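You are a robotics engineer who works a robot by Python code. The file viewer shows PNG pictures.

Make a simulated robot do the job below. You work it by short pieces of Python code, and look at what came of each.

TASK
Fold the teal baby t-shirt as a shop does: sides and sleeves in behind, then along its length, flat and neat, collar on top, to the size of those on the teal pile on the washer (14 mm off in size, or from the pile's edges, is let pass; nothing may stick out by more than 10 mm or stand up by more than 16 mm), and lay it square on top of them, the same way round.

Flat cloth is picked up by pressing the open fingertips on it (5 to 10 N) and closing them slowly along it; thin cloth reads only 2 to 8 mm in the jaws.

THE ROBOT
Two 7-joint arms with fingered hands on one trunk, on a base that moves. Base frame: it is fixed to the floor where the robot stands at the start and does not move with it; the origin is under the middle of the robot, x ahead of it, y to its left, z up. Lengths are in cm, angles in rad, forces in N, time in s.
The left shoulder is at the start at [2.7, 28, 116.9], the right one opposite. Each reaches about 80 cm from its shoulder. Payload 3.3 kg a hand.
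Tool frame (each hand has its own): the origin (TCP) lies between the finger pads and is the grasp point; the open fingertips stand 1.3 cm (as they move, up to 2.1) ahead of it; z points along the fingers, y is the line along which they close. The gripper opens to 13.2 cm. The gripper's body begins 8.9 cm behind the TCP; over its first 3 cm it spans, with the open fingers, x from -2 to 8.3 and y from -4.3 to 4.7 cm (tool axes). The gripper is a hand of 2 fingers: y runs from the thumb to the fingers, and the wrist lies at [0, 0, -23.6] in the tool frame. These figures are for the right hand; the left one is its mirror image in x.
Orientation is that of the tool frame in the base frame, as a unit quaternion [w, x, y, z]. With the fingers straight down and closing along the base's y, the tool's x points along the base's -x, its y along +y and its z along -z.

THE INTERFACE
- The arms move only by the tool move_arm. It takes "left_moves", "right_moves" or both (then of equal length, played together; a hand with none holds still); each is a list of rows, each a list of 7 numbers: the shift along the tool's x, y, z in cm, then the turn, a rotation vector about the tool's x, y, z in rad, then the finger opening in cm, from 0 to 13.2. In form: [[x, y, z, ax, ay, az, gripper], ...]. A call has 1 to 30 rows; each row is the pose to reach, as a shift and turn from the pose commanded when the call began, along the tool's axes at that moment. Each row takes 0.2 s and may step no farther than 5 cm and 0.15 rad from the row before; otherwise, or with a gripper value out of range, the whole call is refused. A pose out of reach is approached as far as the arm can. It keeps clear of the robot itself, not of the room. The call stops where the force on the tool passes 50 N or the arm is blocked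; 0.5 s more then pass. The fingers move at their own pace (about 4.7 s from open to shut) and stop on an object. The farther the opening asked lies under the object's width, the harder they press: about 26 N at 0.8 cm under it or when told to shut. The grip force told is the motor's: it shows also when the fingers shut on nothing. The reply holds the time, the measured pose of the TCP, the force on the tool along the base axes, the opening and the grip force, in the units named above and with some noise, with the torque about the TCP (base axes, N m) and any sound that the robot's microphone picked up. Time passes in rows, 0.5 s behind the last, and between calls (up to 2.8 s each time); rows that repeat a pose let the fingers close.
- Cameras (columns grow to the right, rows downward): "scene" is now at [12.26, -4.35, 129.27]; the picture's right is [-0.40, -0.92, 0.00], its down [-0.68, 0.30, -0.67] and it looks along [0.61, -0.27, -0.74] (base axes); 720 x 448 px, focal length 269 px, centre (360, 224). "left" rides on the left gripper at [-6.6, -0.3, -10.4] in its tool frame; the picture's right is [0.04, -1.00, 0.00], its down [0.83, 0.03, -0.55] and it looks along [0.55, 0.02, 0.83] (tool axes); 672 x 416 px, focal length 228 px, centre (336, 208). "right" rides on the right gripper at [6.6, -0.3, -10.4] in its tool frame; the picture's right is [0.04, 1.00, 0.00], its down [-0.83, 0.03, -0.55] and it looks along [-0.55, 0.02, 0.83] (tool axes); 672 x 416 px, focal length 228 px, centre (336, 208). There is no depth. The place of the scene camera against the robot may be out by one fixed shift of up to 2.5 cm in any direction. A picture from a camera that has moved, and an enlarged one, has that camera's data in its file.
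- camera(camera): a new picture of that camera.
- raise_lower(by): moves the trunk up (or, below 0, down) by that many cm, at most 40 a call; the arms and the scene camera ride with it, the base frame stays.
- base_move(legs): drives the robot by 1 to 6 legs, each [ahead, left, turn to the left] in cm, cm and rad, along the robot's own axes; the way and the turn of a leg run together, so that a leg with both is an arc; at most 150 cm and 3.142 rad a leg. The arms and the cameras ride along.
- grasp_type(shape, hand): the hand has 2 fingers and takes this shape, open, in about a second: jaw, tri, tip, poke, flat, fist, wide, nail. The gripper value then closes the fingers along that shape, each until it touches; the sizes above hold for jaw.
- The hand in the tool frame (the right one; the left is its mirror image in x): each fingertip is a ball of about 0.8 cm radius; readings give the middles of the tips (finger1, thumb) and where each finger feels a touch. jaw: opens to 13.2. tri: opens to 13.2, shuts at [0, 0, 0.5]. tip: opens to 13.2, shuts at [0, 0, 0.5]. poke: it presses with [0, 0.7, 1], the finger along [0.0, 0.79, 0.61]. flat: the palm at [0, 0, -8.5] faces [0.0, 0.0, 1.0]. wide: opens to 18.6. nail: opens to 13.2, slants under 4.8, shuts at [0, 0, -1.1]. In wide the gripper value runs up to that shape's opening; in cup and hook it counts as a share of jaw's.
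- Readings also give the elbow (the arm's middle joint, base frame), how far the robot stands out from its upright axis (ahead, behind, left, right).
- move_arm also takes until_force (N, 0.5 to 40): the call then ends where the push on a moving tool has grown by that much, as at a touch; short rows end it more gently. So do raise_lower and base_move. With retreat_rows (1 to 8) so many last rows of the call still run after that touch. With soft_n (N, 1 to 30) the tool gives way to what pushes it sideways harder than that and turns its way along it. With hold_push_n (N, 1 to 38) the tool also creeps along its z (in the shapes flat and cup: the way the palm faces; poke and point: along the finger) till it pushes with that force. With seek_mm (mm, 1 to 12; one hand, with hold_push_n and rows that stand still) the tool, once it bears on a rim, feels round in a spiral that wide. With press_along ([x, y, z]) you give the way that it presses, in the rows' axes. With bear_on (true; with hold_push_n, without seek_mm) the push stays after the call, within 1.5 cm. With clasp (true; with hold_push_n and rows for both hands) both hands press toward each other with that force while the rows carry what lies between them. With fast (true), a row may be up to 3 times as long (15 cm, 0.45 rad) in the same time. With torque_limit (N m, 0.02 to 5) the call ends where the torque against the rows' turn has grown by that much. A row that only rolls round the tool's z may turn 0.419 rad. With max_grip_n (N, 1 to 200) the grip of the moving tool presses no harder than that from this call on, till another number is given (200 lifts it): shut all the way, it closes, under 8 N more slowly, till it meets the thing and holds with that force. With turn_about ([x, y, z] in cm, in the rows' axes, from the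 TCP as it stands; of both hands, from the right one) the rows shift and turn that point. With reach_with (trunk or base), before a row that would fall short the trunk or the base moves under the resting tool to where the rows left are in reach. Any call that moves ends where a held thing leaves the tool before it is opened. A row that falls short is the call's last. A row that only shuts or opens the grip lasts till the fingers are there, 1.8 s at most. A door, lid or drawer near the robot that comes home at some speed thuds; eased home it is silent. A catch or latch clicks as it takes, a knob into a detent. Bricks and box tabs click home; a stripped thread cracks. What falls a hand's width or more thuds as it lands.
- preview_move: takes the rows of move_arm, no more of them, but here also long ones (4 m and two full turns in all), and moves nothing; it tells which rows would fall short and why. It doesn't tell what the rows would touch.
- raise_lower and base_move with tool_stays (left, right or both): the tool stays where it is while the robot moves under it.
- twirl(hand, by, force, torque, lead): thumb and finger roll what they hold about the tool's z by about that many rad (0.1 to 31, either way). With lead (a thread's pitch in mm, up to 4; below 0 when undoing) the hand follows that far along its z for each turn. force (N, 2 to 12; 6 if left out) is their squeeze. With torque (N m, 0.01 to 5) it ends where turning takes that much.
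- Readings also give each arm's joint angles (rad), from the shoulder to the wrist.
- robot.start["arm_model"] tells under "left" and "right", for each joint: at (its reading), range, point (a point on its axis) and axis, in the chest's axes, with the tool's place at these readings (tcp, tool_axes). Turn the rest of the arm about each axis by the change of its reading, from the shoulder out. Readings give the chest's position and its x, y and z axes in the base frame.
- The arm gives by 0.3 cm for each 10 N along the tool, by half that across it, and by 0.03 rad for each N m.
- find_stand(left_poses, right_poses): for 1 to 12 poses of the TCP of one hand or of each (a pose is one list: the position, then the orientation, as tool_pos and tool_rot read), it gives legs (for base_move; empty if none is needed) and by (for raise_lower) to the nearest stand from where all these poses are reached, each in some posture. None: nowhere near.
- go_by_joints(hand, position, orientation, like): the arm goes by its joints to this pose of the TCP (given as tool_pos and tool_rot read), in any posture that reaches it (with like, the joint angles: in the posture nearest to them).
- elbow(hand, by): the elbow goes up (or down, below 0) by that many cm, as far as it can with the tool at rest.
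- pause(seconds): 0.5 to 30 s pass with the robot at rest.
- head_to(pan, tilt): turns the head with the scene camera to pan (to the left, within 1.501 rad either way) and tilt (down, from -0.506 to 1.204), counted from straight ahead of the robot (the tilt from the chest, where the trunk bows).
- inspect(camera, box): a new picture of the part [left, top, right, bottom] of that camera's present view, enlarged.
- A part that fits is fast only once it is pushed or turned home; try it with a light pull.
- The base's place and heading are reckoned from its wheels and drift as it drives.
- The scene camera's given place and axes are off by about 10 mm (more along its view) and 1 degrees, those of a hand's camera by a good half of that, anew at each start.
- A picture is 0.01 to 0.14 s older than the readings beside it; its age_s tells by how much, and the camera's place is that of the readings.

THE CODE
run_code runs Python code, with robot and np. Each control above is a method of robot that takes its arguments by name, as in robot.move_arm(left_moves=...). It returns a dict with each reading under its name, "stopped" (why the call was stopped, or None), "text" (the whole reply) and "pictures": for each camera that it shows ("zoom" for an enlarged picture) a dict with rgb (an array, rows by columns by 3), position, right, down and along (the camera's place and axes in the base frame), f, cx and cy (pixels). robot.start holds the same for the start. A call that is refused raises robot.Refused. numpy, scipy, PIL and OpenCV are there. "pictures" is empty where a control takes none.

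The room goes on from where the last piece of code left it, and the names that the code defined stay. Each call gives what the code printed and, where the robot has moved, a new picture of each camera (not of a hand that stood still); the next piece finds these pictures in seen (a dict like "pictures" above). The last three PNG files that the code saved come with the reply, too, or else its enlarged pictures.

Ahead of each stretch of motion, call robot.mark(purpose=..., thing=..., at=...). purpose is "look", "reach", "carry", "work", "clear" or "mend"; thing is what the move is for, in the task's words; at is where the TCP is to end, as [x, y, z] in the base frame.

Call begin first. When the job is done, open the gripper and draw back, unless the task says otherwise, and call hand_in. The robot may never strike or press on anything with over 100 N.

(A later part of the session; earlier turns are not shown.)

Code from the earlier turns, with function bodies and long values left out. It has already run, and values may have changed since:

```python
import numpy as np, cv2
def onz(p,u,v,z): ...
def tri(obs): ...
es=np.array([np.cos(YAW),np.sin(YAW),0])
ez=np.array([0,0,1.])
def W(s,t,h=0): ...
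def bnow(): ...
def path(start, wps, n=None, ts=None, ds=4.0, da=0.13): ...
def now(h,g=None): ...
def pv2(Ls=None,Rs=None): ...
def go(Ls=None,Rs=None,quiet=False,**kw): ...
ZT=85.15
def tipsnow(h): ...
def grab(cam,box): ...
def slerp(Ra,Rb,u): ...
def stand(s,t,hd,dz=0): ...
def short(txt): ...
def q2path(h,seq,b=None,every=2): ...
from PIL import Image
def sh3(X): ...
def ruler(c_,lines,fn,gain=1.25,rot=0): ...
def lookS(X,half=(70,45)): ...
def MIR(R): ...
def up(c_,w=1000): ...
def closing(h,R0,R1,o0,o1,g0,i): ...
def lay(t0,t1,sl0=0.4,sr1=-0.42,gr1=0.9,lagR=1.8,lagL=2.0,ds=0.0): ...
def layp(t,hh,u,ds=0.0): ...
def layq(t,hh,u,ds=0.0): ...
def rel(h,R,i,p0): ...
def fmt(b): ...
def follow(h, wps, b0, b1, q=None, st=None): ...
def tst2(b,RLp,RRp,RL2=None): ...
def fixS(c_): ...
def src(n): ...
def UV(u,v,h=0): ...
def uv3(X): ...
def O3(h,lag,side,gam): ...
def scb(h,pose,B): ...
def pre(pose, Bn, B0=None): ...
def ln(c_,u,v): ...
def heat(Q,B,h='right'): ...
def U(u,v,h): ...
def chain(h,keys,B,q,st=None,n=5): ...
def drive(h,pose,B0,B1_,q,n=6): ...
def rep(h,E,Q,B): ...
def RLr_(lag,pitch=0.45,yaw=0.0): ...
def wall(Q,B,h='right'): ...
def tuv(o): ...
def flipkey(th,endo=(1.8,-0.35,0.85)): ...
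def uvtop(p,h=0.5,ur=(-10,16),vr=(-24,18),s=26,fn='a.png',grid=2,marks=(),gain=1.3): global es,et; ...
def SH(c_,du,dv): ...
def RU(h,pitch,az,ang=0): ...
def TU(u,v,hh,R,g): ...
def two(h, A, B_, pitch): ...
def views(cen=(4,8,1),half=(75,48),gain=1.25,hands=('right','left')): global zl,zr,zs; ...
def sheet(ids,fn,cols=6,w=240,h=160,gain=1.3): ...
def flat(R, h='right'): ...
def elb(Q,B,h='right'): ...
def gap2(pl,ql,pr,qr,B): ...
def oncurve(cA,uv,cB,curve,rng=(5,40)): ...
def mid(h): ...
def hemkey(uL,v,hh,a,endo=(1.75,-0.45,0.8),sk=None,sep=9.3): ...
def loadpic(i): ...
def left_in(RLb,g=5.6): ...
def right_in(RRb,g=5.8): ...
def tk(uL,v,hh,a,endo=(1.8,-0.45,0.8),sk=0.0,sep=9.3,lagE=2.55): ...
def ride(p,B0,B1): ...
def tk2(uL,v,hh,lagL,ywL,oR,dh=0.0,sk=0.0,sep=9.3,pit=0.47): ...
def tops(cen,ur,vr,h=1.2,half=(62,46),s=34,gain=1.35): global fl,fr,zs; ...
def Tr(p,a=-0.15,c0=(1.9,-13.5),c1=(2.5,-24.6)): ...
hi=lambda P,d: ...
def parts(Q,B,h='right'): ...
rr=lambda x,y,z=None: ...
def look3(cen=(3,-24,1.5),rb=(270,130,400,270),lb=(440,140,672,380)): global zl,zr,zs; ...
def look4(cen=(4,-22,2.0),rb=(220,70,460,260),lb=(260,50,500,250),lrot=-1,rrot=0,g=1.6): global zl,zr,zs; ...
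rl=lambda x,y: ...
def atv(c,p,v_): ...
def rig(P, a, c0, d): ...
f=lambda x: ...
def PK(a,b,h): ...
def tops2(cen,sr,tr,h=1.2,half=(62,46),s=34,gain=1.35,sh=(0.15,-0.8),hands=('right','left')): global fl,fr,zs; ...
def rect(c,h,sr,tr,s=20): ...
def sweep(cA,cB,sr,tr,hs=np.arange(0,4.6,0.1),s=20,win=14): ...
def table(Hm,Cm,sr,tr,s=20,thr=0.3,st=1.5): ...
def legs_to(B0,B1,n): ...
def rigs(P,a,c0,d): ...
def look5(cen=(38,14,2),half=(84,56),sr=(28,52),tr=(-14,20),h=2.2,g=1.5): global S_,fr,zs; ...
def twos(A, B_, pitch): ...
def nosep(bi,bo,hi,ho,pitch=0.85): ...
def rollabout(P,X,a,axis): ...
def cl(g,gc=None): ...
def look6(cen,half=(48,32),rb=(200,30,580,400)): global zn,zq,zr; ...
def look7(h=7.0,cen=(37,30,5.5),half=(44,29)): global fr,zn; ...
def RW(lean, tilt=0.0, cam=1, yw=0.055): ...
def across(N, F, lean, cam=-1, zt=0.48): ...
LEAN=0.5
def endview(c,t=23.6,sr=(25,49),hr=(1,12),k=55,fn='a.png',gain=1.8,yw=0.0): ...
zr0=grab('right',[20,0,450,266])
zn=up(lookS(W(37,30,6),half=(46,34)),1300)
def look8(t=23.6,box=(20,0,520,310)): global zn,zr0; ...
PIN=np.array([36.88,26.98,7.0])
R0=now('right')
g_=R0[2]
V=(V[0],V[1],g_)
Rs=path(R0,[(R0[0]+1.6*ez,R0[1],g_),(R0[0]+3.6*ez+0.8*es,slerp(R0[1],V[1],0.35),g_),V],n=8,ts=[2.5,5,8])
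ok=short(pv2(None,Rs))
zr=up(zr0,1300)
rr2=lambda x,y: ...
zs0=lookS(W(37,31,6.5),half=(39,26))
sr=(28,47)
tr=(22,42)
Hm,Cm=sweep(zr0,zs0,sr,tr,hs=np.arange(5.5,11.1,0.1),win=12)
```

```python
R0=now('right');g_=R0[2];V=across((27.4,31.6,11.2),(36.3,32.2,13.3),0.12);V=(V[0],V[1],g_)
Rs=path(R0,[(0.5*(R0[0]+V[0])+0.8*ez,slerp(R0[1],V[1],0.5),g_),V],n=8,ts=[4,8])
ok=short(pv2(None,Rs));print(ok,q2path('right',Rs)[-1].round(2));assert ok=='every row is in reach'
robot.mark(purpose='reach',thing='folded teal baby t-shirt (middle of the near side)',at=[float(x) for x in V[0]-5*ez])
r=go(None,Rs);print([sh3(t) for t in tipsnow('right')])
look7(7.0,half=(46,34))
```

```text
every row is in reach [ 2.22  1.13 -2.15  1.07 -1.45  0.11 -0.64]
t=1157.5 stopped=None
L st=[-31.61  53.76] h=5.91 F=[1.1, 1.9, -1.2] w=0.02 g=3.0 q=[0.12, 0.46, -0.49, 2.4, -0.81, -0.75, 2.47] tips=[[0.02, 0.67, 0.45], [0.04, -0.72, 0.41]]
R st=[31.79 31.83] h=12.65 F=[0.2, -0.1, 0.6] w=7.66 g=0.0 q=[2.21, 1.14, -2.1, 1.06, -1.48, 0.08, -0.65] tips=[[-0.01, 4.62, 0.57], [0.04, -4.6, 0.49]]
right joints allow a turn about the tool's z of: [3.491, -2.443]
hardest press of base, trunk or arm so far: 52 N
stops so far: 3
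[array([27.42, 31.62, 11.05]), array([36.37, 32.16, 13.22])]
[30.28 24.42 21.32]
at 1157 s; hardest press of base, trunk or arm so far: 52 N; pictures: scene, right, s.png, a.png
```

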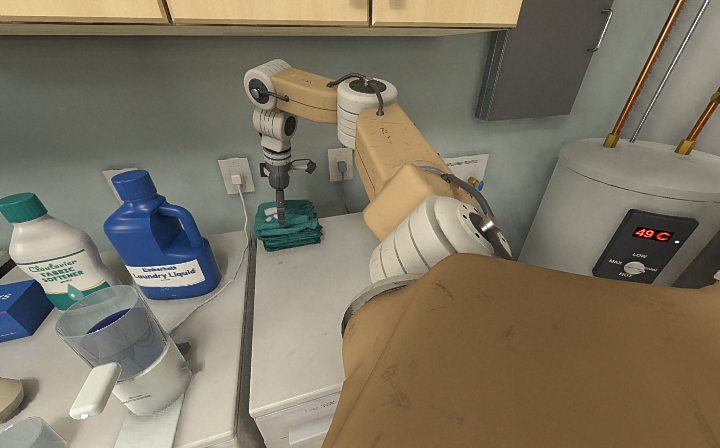

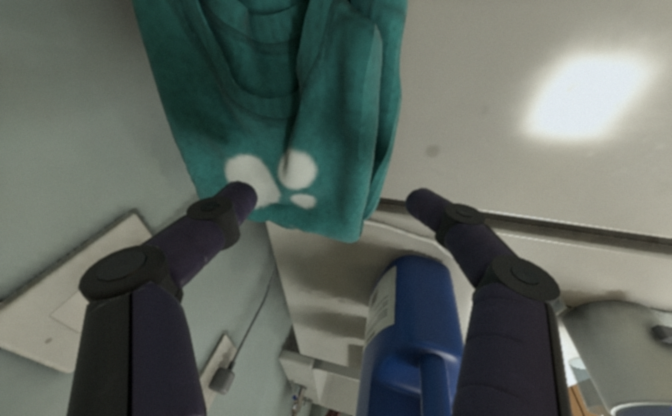

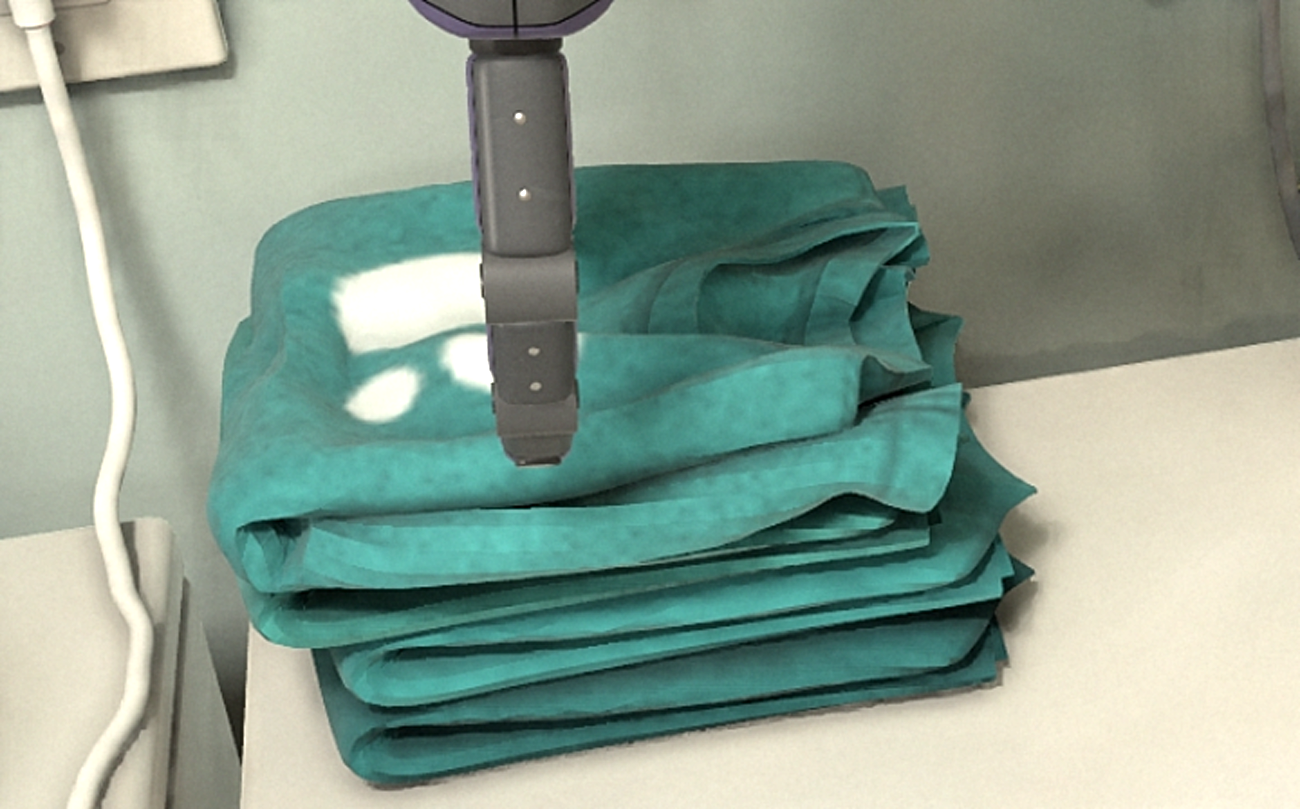

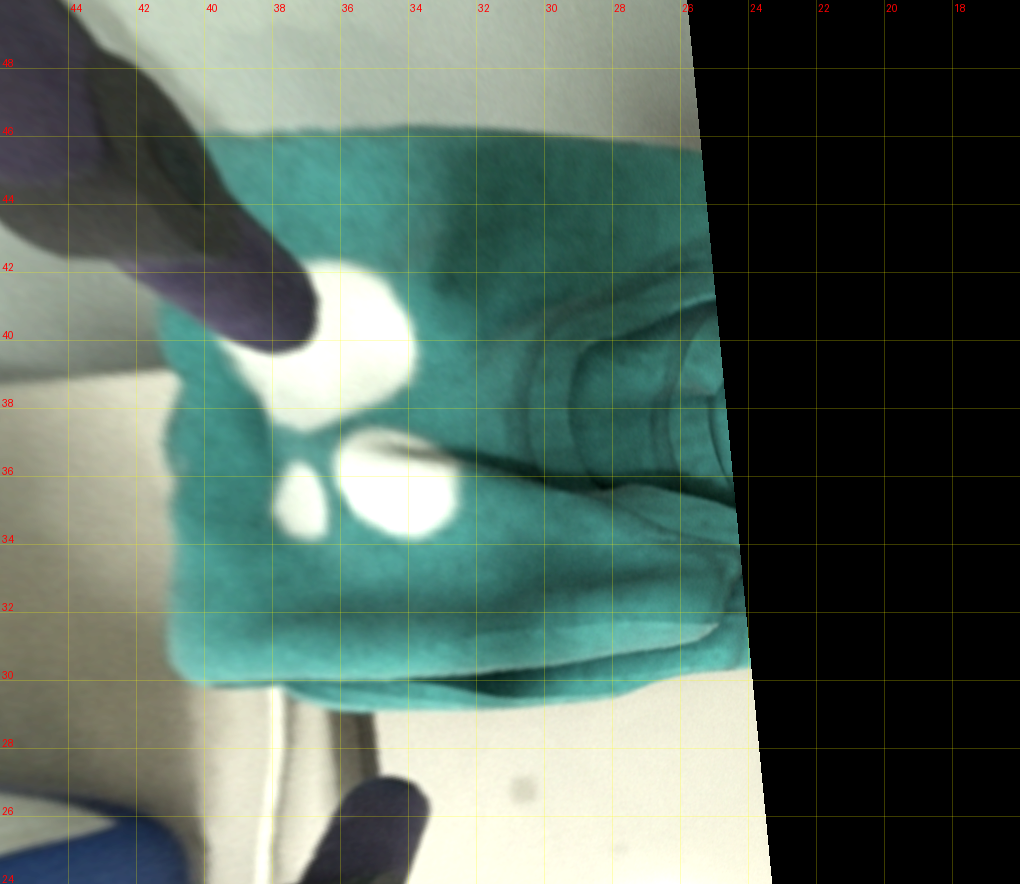

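```python
LEAN=0.35;PIN=np.array([37.9,32.3,7.7]);N0=(27.9,31.8,6.6);K0=across(N0,PIN,LEAN);K1=across((29.9,31.85,7.35),PIN,LEAN);R0=now('right')
print(short(pv2(None,[K0,K1])),q2path('right',[K0,K1]).round(2),K0[2],K1[2])
```

```text
every row is in reach [[ 2.03  1.24 -2.09  0.91 -1.23  0.36 -0.79]
 [ 1.92  1.01 -2.29  0.49 -1.24  0.74 -0.92]] 8.44273547751553 6.390286777915116
at 1157 s; hardest press of base, trunk or arm so far: 52 N; pictures: scene
```

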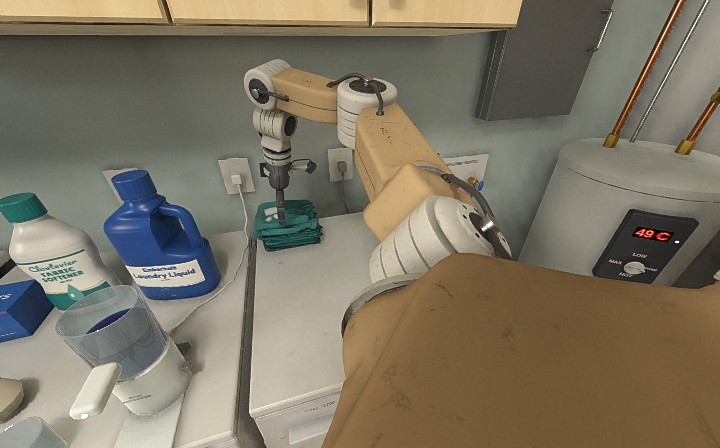

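```python
Kh=(K0[0]+2.6*ez,K0[1],K0[2]);qh=q2path('right',[Kh])[-1];B=bnow()
for b_ in [(-42.8,24,1.35),(-42.5,25,1.45),(-42,26,1.5)]:
    BB=stand(*b_,B[3]);E,Q=drive('right',Kh,B,BB,qh,n=6);E2,Q2=chain('right',[K0,K1],BB,Q[-1],st=Kh)
    RWd=across((28.2,28,6.8),(47.0,29.3,6.8),0.35,zt=-1.0)
    E3,Q3=chain('right',[RWd],BB,Q2[-1],st=K1)
    print(b_,E.max().round(2),Q[-1].round(2),Q2[-1].round(2),E3.max().round(1),Q3[-1].round(2))
```

```text
(-42.8, 24, 1.35) 3.25 [ 2.5   1.4  -2.49  0.81 -1.39  0.37 -0.98] [ 2.44  1.4  -2.49  0.76 -1.39  0.43 -1.01] 1.8 [ 1.88  1.23 -2.49  0.3  -1.23  0.97 -1.14]
(-42.5, 25, 1.45) 7.0 [ 2.12  1.34 -2.49  0.3  -1.39  0.77 -1.28] [ 2.05  1.35 -2.49  0.3  -1.39  0.83 -1.27] 3.0 [ 2.12  1.42 -2.49  0.3  -1.39  0.74 -1.34]
(-42, 26, 1.5) 8.9 [ 2.15  1.43 -2.49  0.3  -1.39  0.72 -1.32] [ 2.09  1.44 -2.49  0.3  -1.39  0.78 -1.32] 4.9 [ 2.16  1.5  -2.49  0.3  -1.39  0.67 -1.37]
at 1157 s; hardest press of base, trunk or arm so far: 52 N; pictures: none, as the robot has not moved
```

```python
LEAN=0.4;PIN=np.array([37.6,32.3,7.9]);K0=across(N0,PIN,LEAN);R0=now('right')
Rs=path(R0,[(K0[0]+2.6*ez,K0[1],K0[2]),(K0[0]+0.6*ez,K0[1],K0[2])],n=6,ts=[3,6])
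r=go(None,Rs,quiet=True);print(r['right_ft_force'],[sh3(t) for t in tipsnow('right')])
r=go(None,[across(N0,(PIN[0],PIN[1],h_),LEAN)[:2]+(K0[2],) for h_ in (8.2,8.0,7.8,7.65,7.5,7.35,7.2,7.05)],until_force=1.5);print([sh3(t) for t in tipsnow('right')])
def look9(box=(130,20,500,250)):
    global zr0,zr,zn
    zr0=grab('right',list(box));zr=up(zr0,1300);ruler(zr,[],'r.png',1.8,rot=2);print(sh3(zr0['position']))
    zn=up(lookS(W(37,30,6),half=(46,34)),1300);ruler(zn,[],'s.png',1.6)
look9()
```

```text
[-0.1, 0.1, 0.9] [array([27.93, 31.94,  7.25]), array([37.62, 32.42,  8.48])]
t=1161.0 stopped=stopped in row 7 (right hand): the force on the tool changed by as much as was asked; the commanded pose now lies on the row's line, as far along as the tool got
L st=[-31.6   53.75] h=5.91 F=[1.4, 2.0, -1.5] w=0.00 g=3.1 q=[0.13, 0.46, -0.48, 2.4, -0.81, -0.75, 2.47] tips=[[0.02, 0.61, 0.5], [0.04, -0.72, 0.41]]
R st=[32.78 31.85] h=7.51 F=[-0.1, 0.2, 1.7] w=8.04 g=0.1 q=[2.03, 1.27, -2.06, 0.9, -1.25, 0.39, -0.82] tips=[[-0.05, 4.83, 0.52], [-0.06, -5.04, 0.39]]
right joints allow a turn about the tool's z of: [4.014, -2.269]
hardest press of base, trunk or arm so far: 52 N
stops so far: 3
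stopped in row 7 (right hand): the force on the tool changed by as much as was asked; the commanded pose now lies on the row's line, as far along as the tool got
[array([28.01, 31.83,  6.62]), array([37.81, 32.34,  7.62])]
[32.76 22.38 14.02]
at 1161 s; hardest press of base, trunk or arm so far: 52 N; pictures: scene, right, r.png, s.png
```

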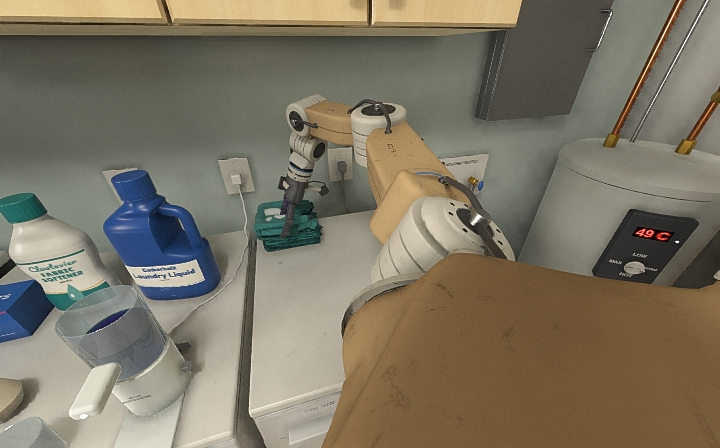

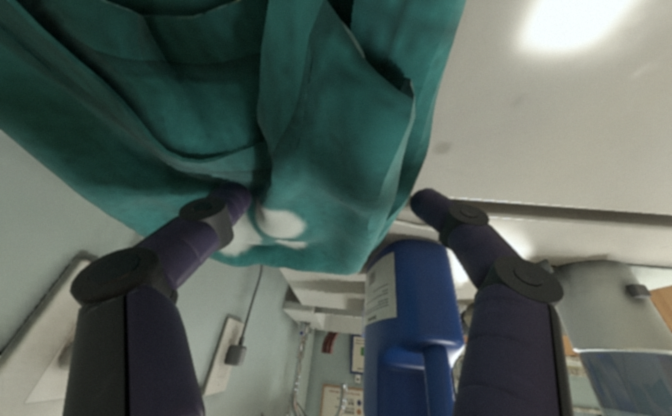

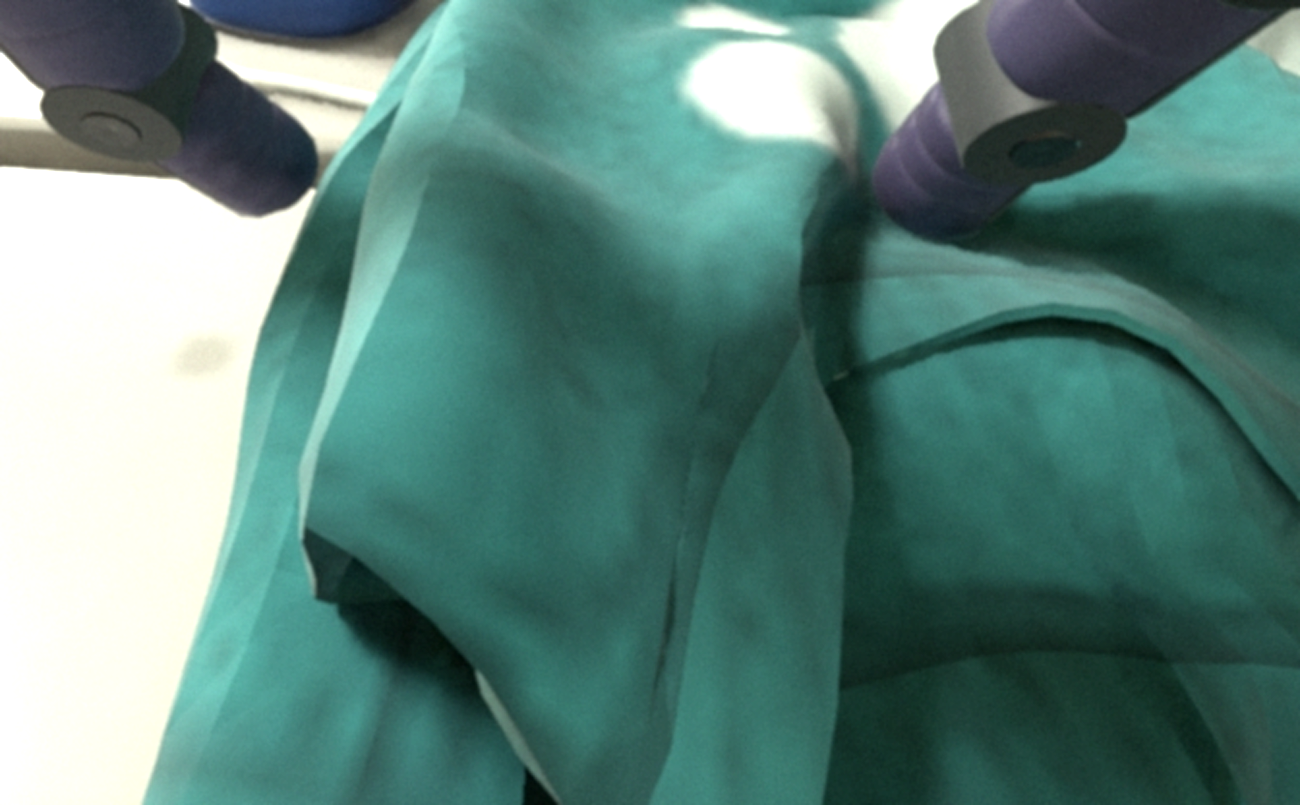

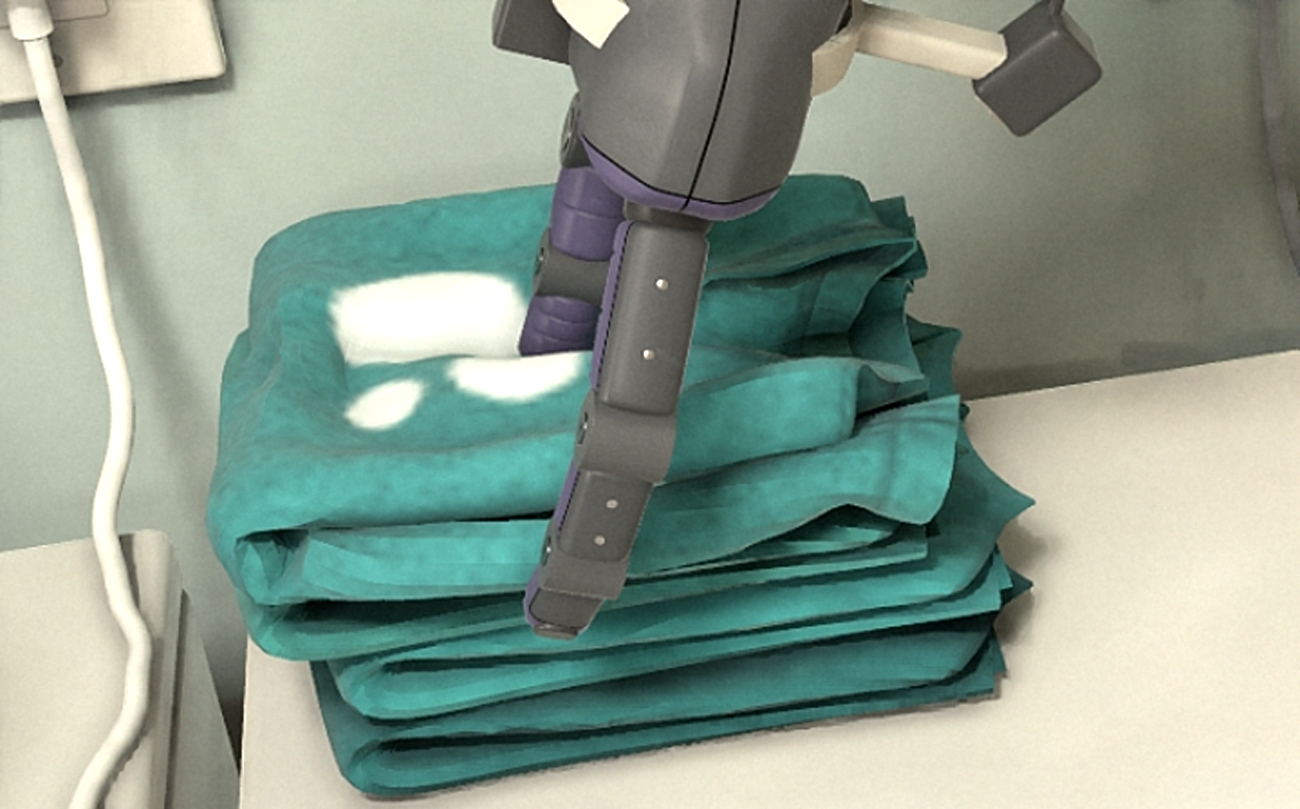

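```python
PIN=np.array([37.7,32.33,7.55]);Rs=[];prev=across((28.0,31.83,6.6),PIN,LEAN)
for s_,h_ in [(28.35,6.7),(28.72,6.85),(29.1,7.0),(29.47,7.15),(29.85,7.28)]:
    P=across((s_,31.83,h_),PIN,LEAN);Rs+=[(0.5*(prev[0]+P[0]),slerp(prev[1],P[1],0.5),P[2]),P];prev=P
robot.mark(purpose='work',thing='folded teal baby t-shirt (tuck the near side in)',at=[float(x) for x in Rs[-1][0]])
r=go(None,Rs);print([sh3(t) for t in tipsnow('right')])
look9()
```

```text
t=1163.5 stopped=None
L st=[-31.62  53.74] h=5.93 F=[1.2, 2.1, -1.4] w=0.08 g=3.3 q=[0.12, 0.46, -0.49, 2.4, -0.81, -0.75, 2.47] tips=[[0.03, 0.65, 0.55], [0.04, -0.72, 0.41]]
R st=[33.79 31.91] h=7.86 F=[-1.2, -0.4, 1.9] w=6.37 g=0.1 q=[1.96, 1.08, -2.24, 0.55, -1.24, 0.71, -0.93] tips=[[0.05, 3.87, 0.47], [-0.06, -4.07, 0.52]]
right joints allow a turn about the tool's z of: [4.014, -2.269]
hardest press of base, trunk or arm so far: 52 N
stops so far: 3
[array([29.94, 31.83,  7.29]), array([37.85, 32.41,  7.53])]
[34.16 22.42 14.31]
at 1163 s; hardest press of base, trunk or arm so far: 52 N; pictures: scene, right, r.png, s.png
```

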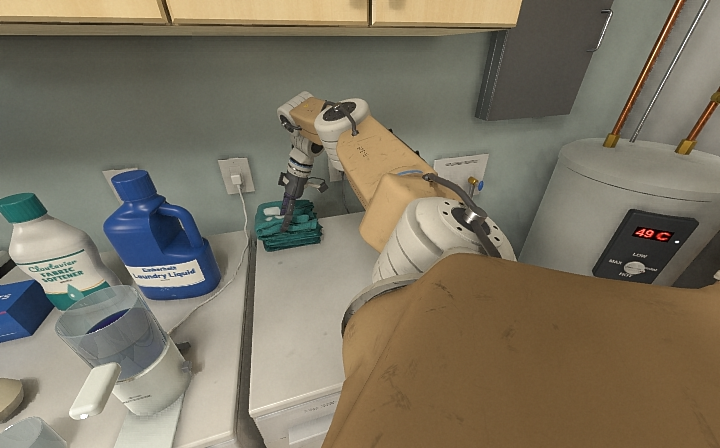

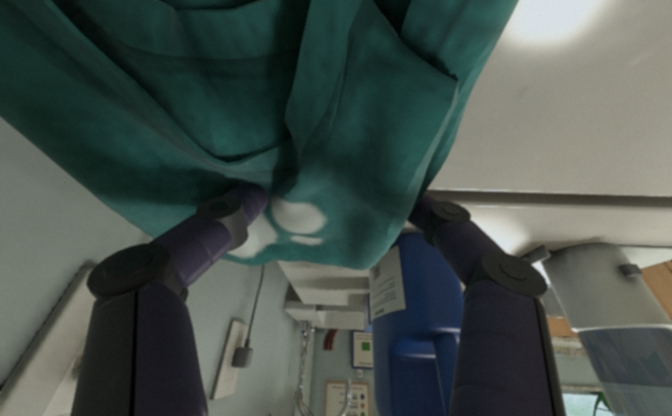

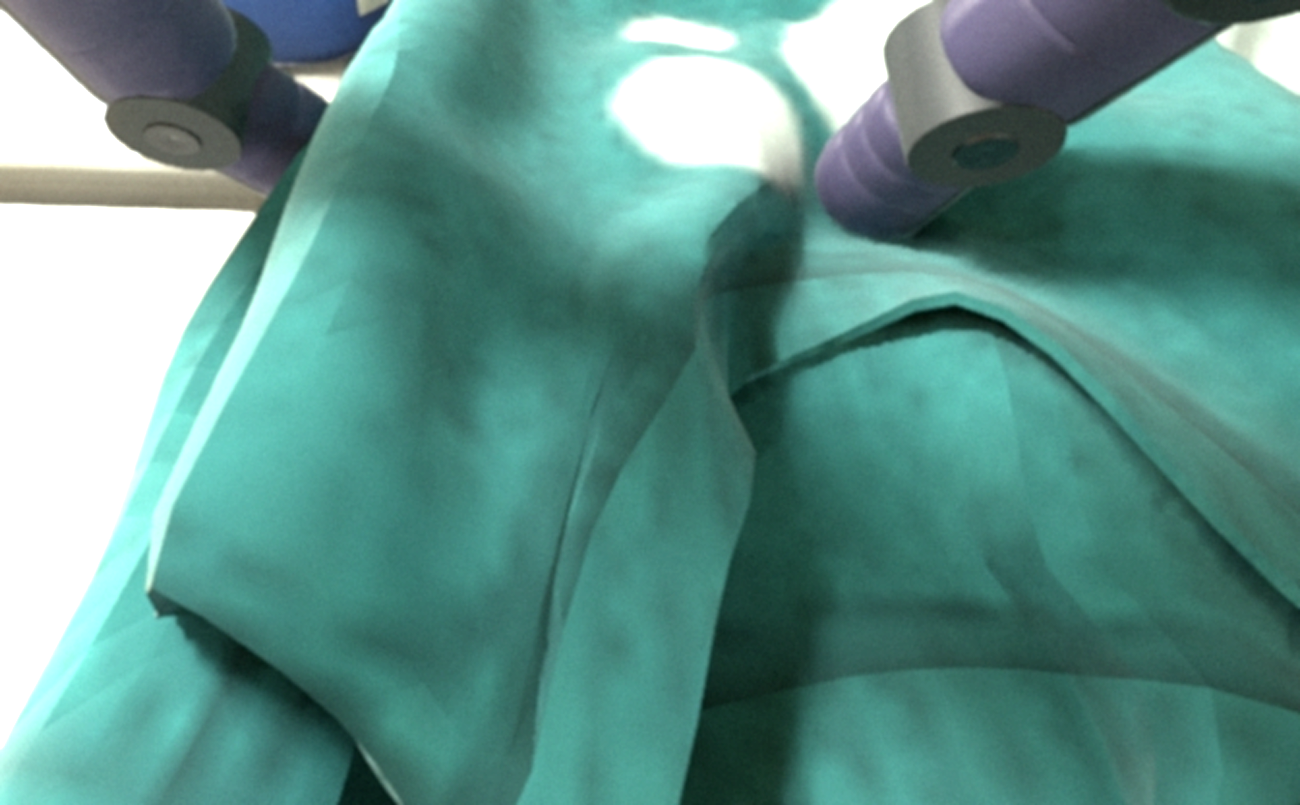

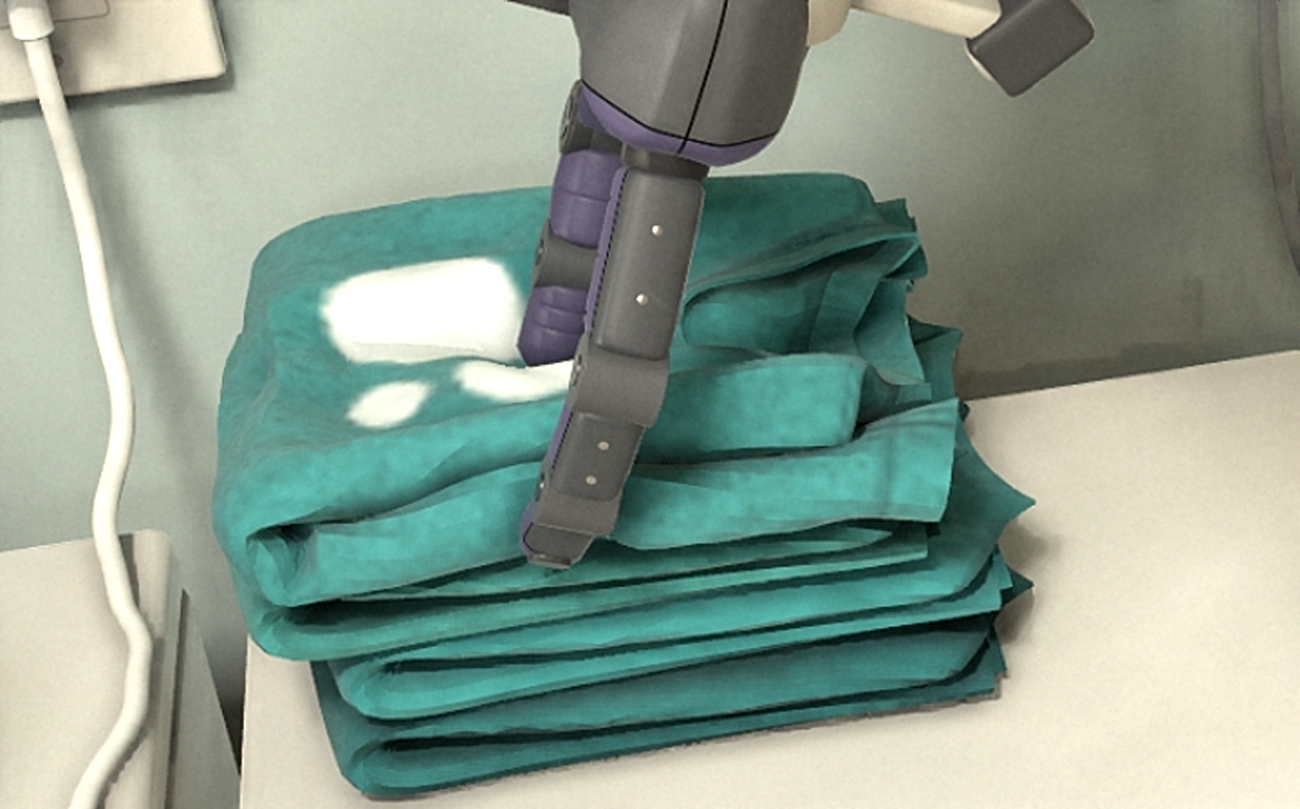

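```python
PIN=np.array([37.75,32.38,7.6]);Rs=[across((s_,31.83,h_),PIN,LEAN) for s_,h_ in [(29.6,7.25),(29.25,7.15),(28.9,7.1),(28.5,7.1),(28.2,7.1)]]
E=Rs[-1];V=across((27.6,29.6,11.4),(35.6,30.2,13.3),0.2);V=(V[0],V[1],E[2])
Rs+=path(E,[(E[0]+2.0*ez-0.2*es,E[1],E[2]),V],n=6,ts=[3,6])
robot.mark(purpose='clear',thing='folded teal baby t-shirt (near side)',at=[float(x) for x in Rs[-1][0]])
r=go(None,Rs);print([sh3(t) for t in tipsnow('right')])
look7(7.0,half=(46,34))
```

```text
t=1166.3 stopped=None
L st=[-31.6   53.76] h=5.90 F=[1.1, 2.2, -1.1] w=0.08 g=3.1 q=[0.13, 0.46, -0.49, 2.4, -0.81, -0.75, 2.47] tips=[[0.03, 0.65, 0.55], [0.04, -0.72, 0.41]]
R st=[31.5  29.79] h=12.74 F=[-0.2, 0.1, 0.6] w=8.13 g=0.1 q=[2.32, 1.28, -2.12, 1.18, -1.48, 0.07, -0.68] tips=[[0.03, 4.8, 0.48], [0.01, -4.91, 0.47]]
right joints allow a turn about the tool's z of: [3.665, -2.269]
hardest press of base, trunk or arm so far: 52 N
stops so far: 3
[array([26.94, 29.49, 11.2 ]), array([36.37, 30.26, 13.39])]
[30.3  21.7  20.84]
at 1166 s; hardest press of base, trunk or arm so far: 52 N; pictures: scene, right, s.png, a.png
```

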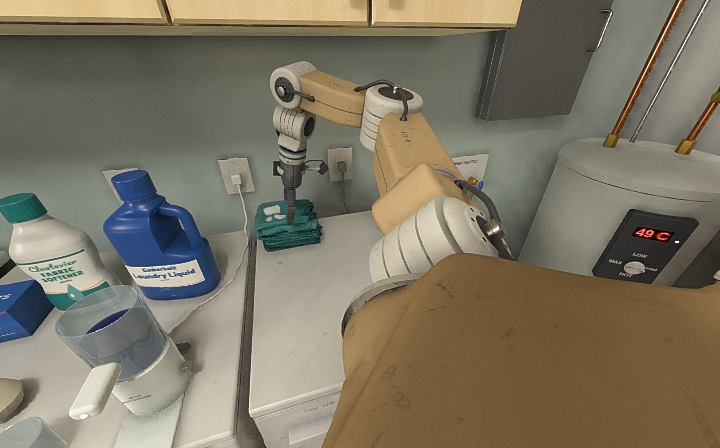

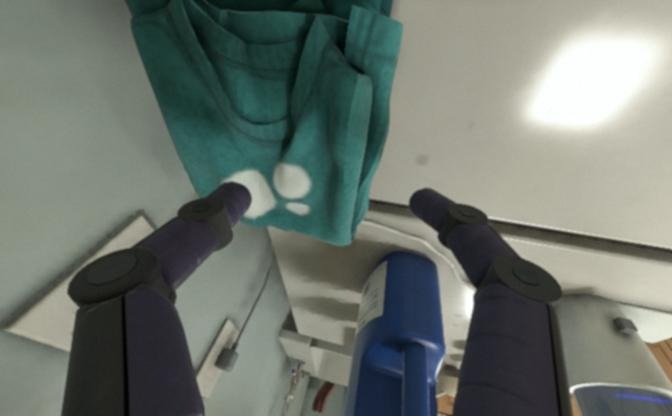

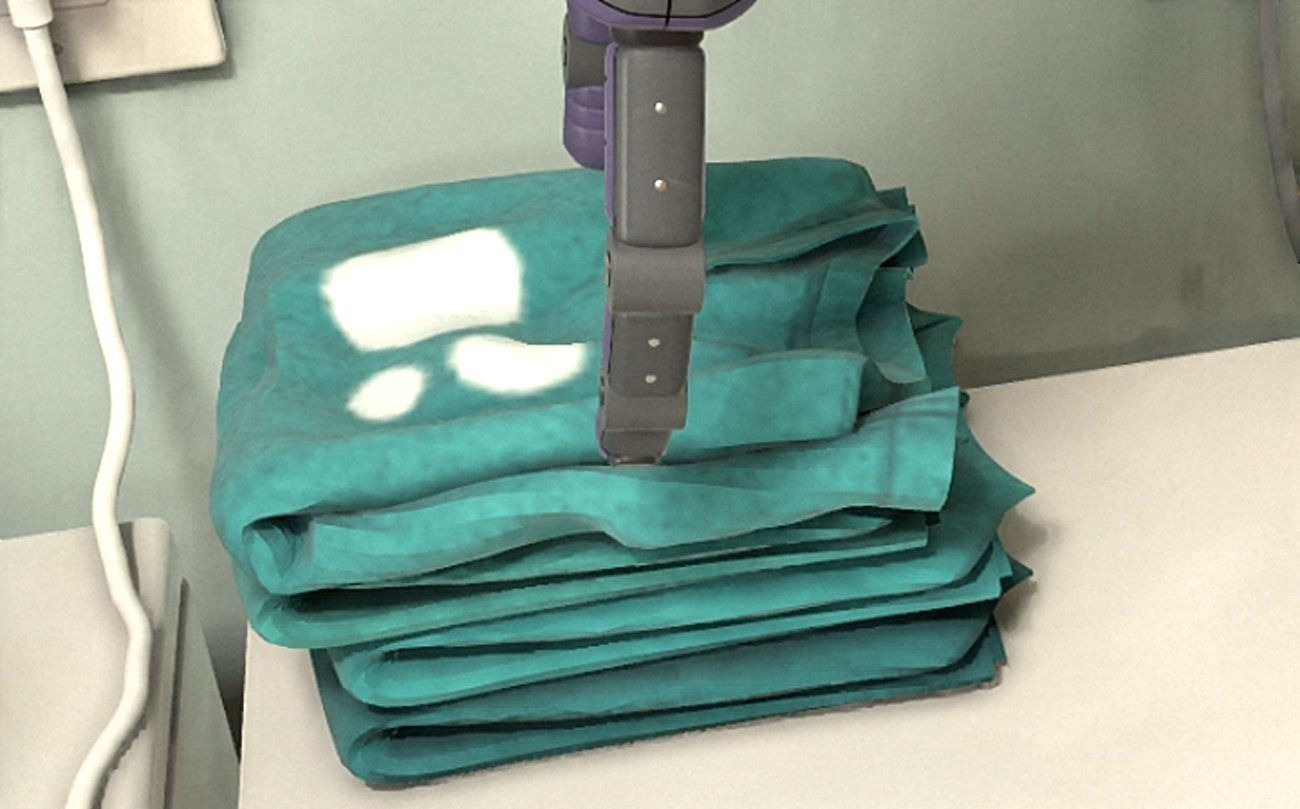

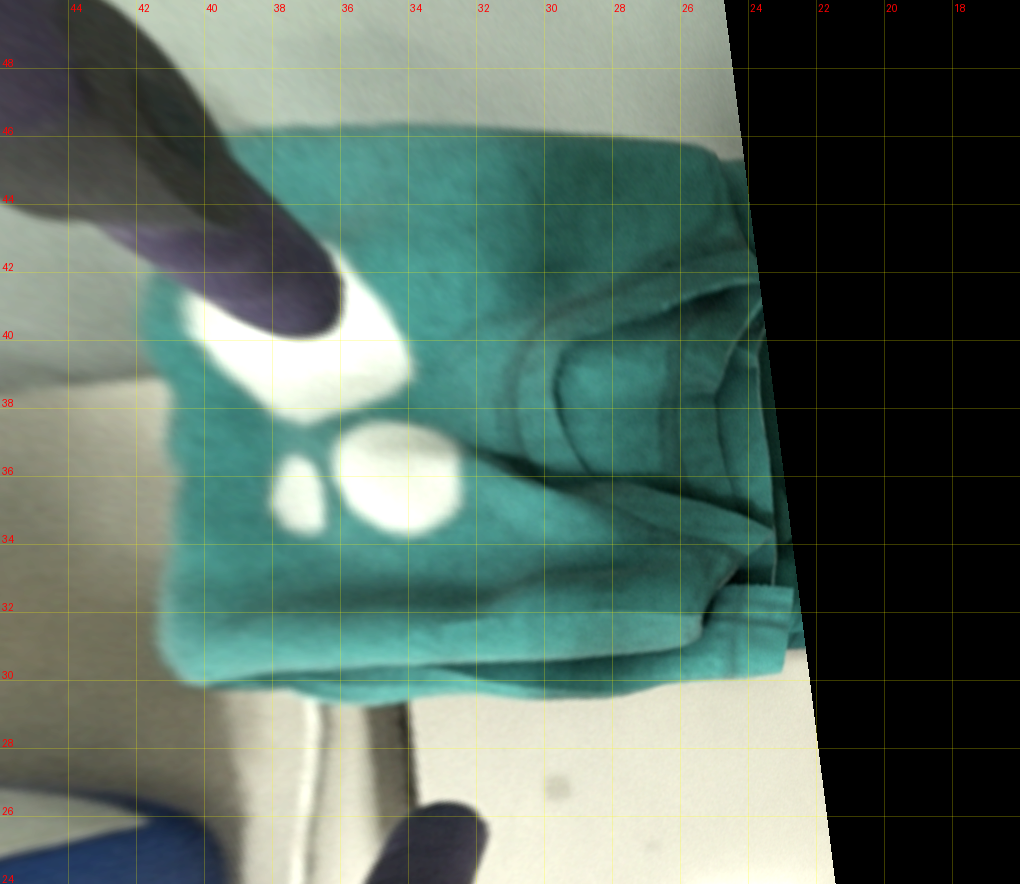

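```python
zy=up(lookS(W(31,36,7.2),half=(18,12)),1300);ruler(zy,[],'s.png',1.7)
zA=grab('right',[120,0,430,255]);ruler(up(zA,1300),[],'r.png',1.9,rot=2)
```

```text
at 1166 s; hardest press of base, trunk or arm so far: 52 N; pictures: s.png, r.png
```

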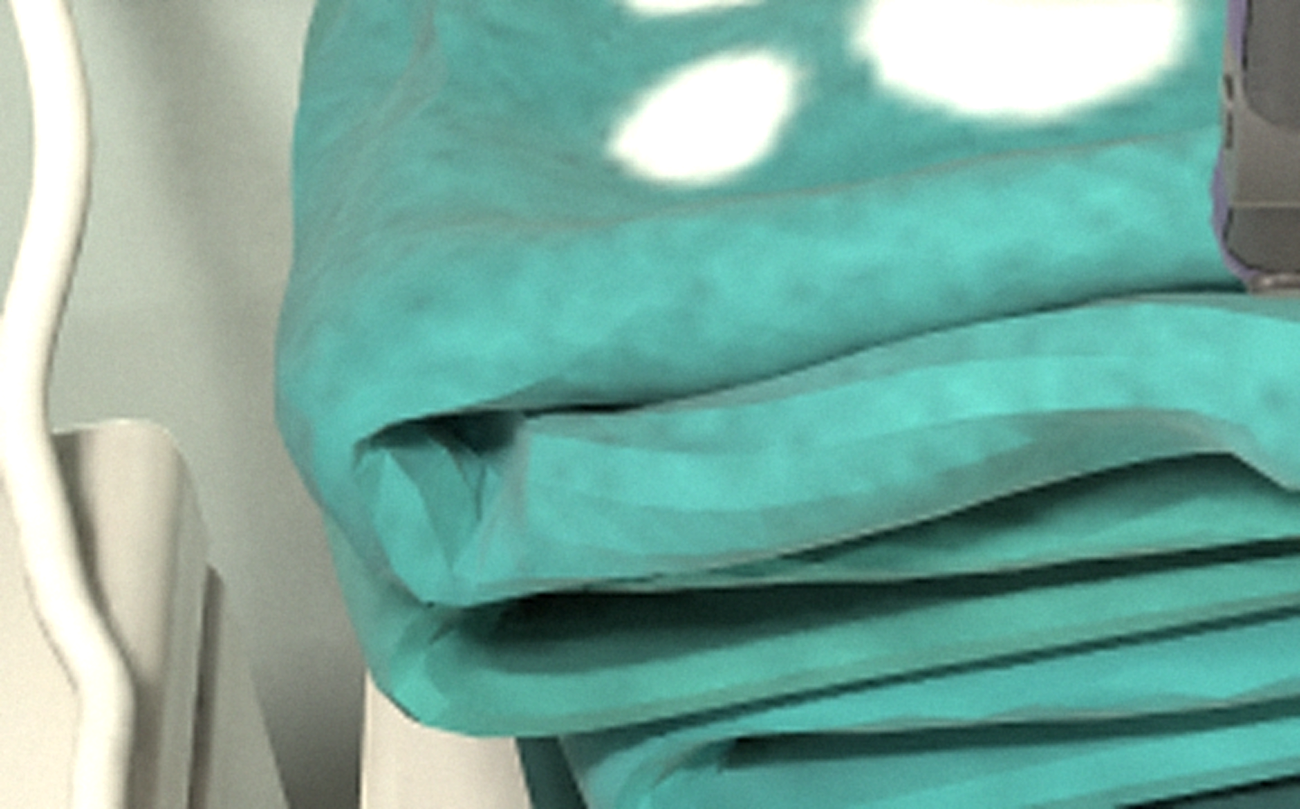

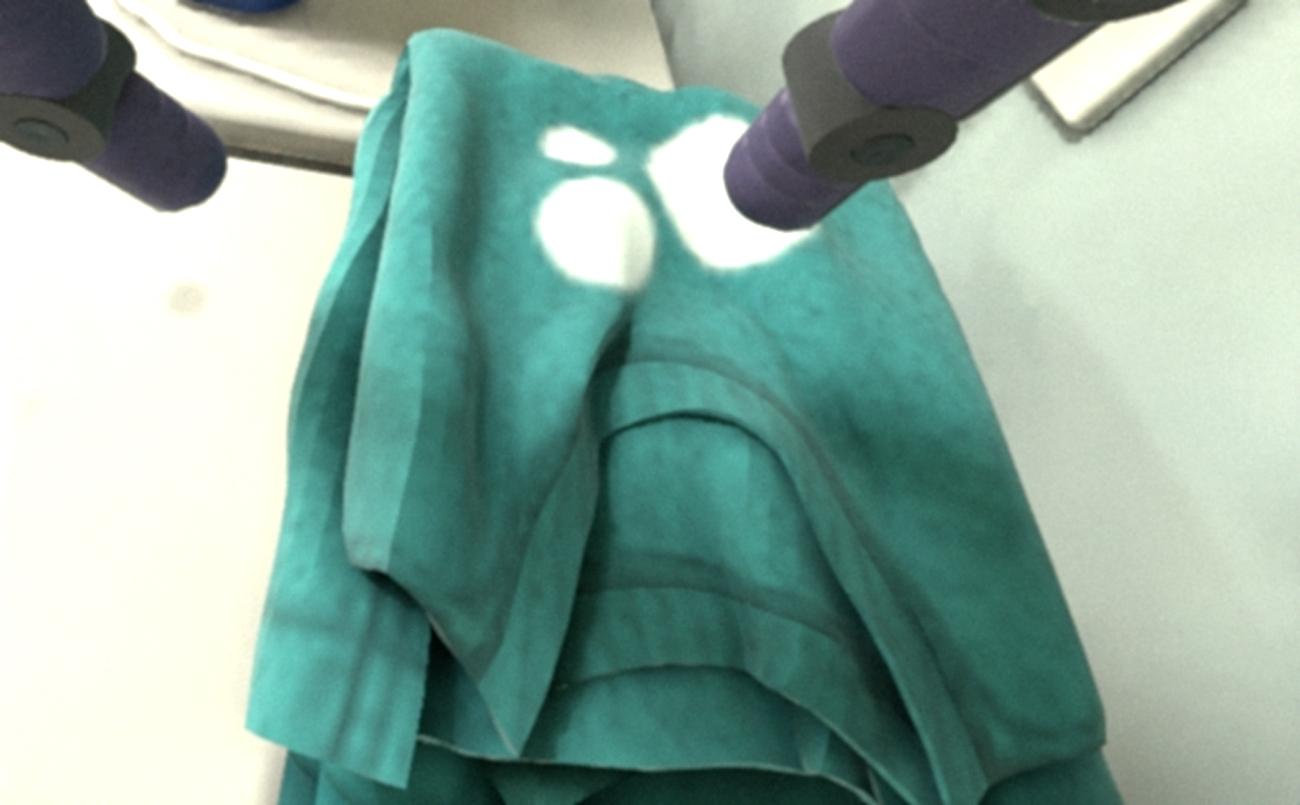

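```python
look7(7.5)
zr=grab('right',[60,0,620,380]);Image.fromarray(np.clip(zr['rgb']*1.5,0,255).astype('u1')).save('b.png')
print([sh3(t) for t in tipsnow('right')])
```

```text
[30.3  21.7  20.84]
[array([26.94, 29.49, 11.2 ]), array([36.37, 30.26, 13.39])]
at 1166 s; hardest press of base, trunk or arm so far: 52 N; pictures: s.png, a.png, b.png
```

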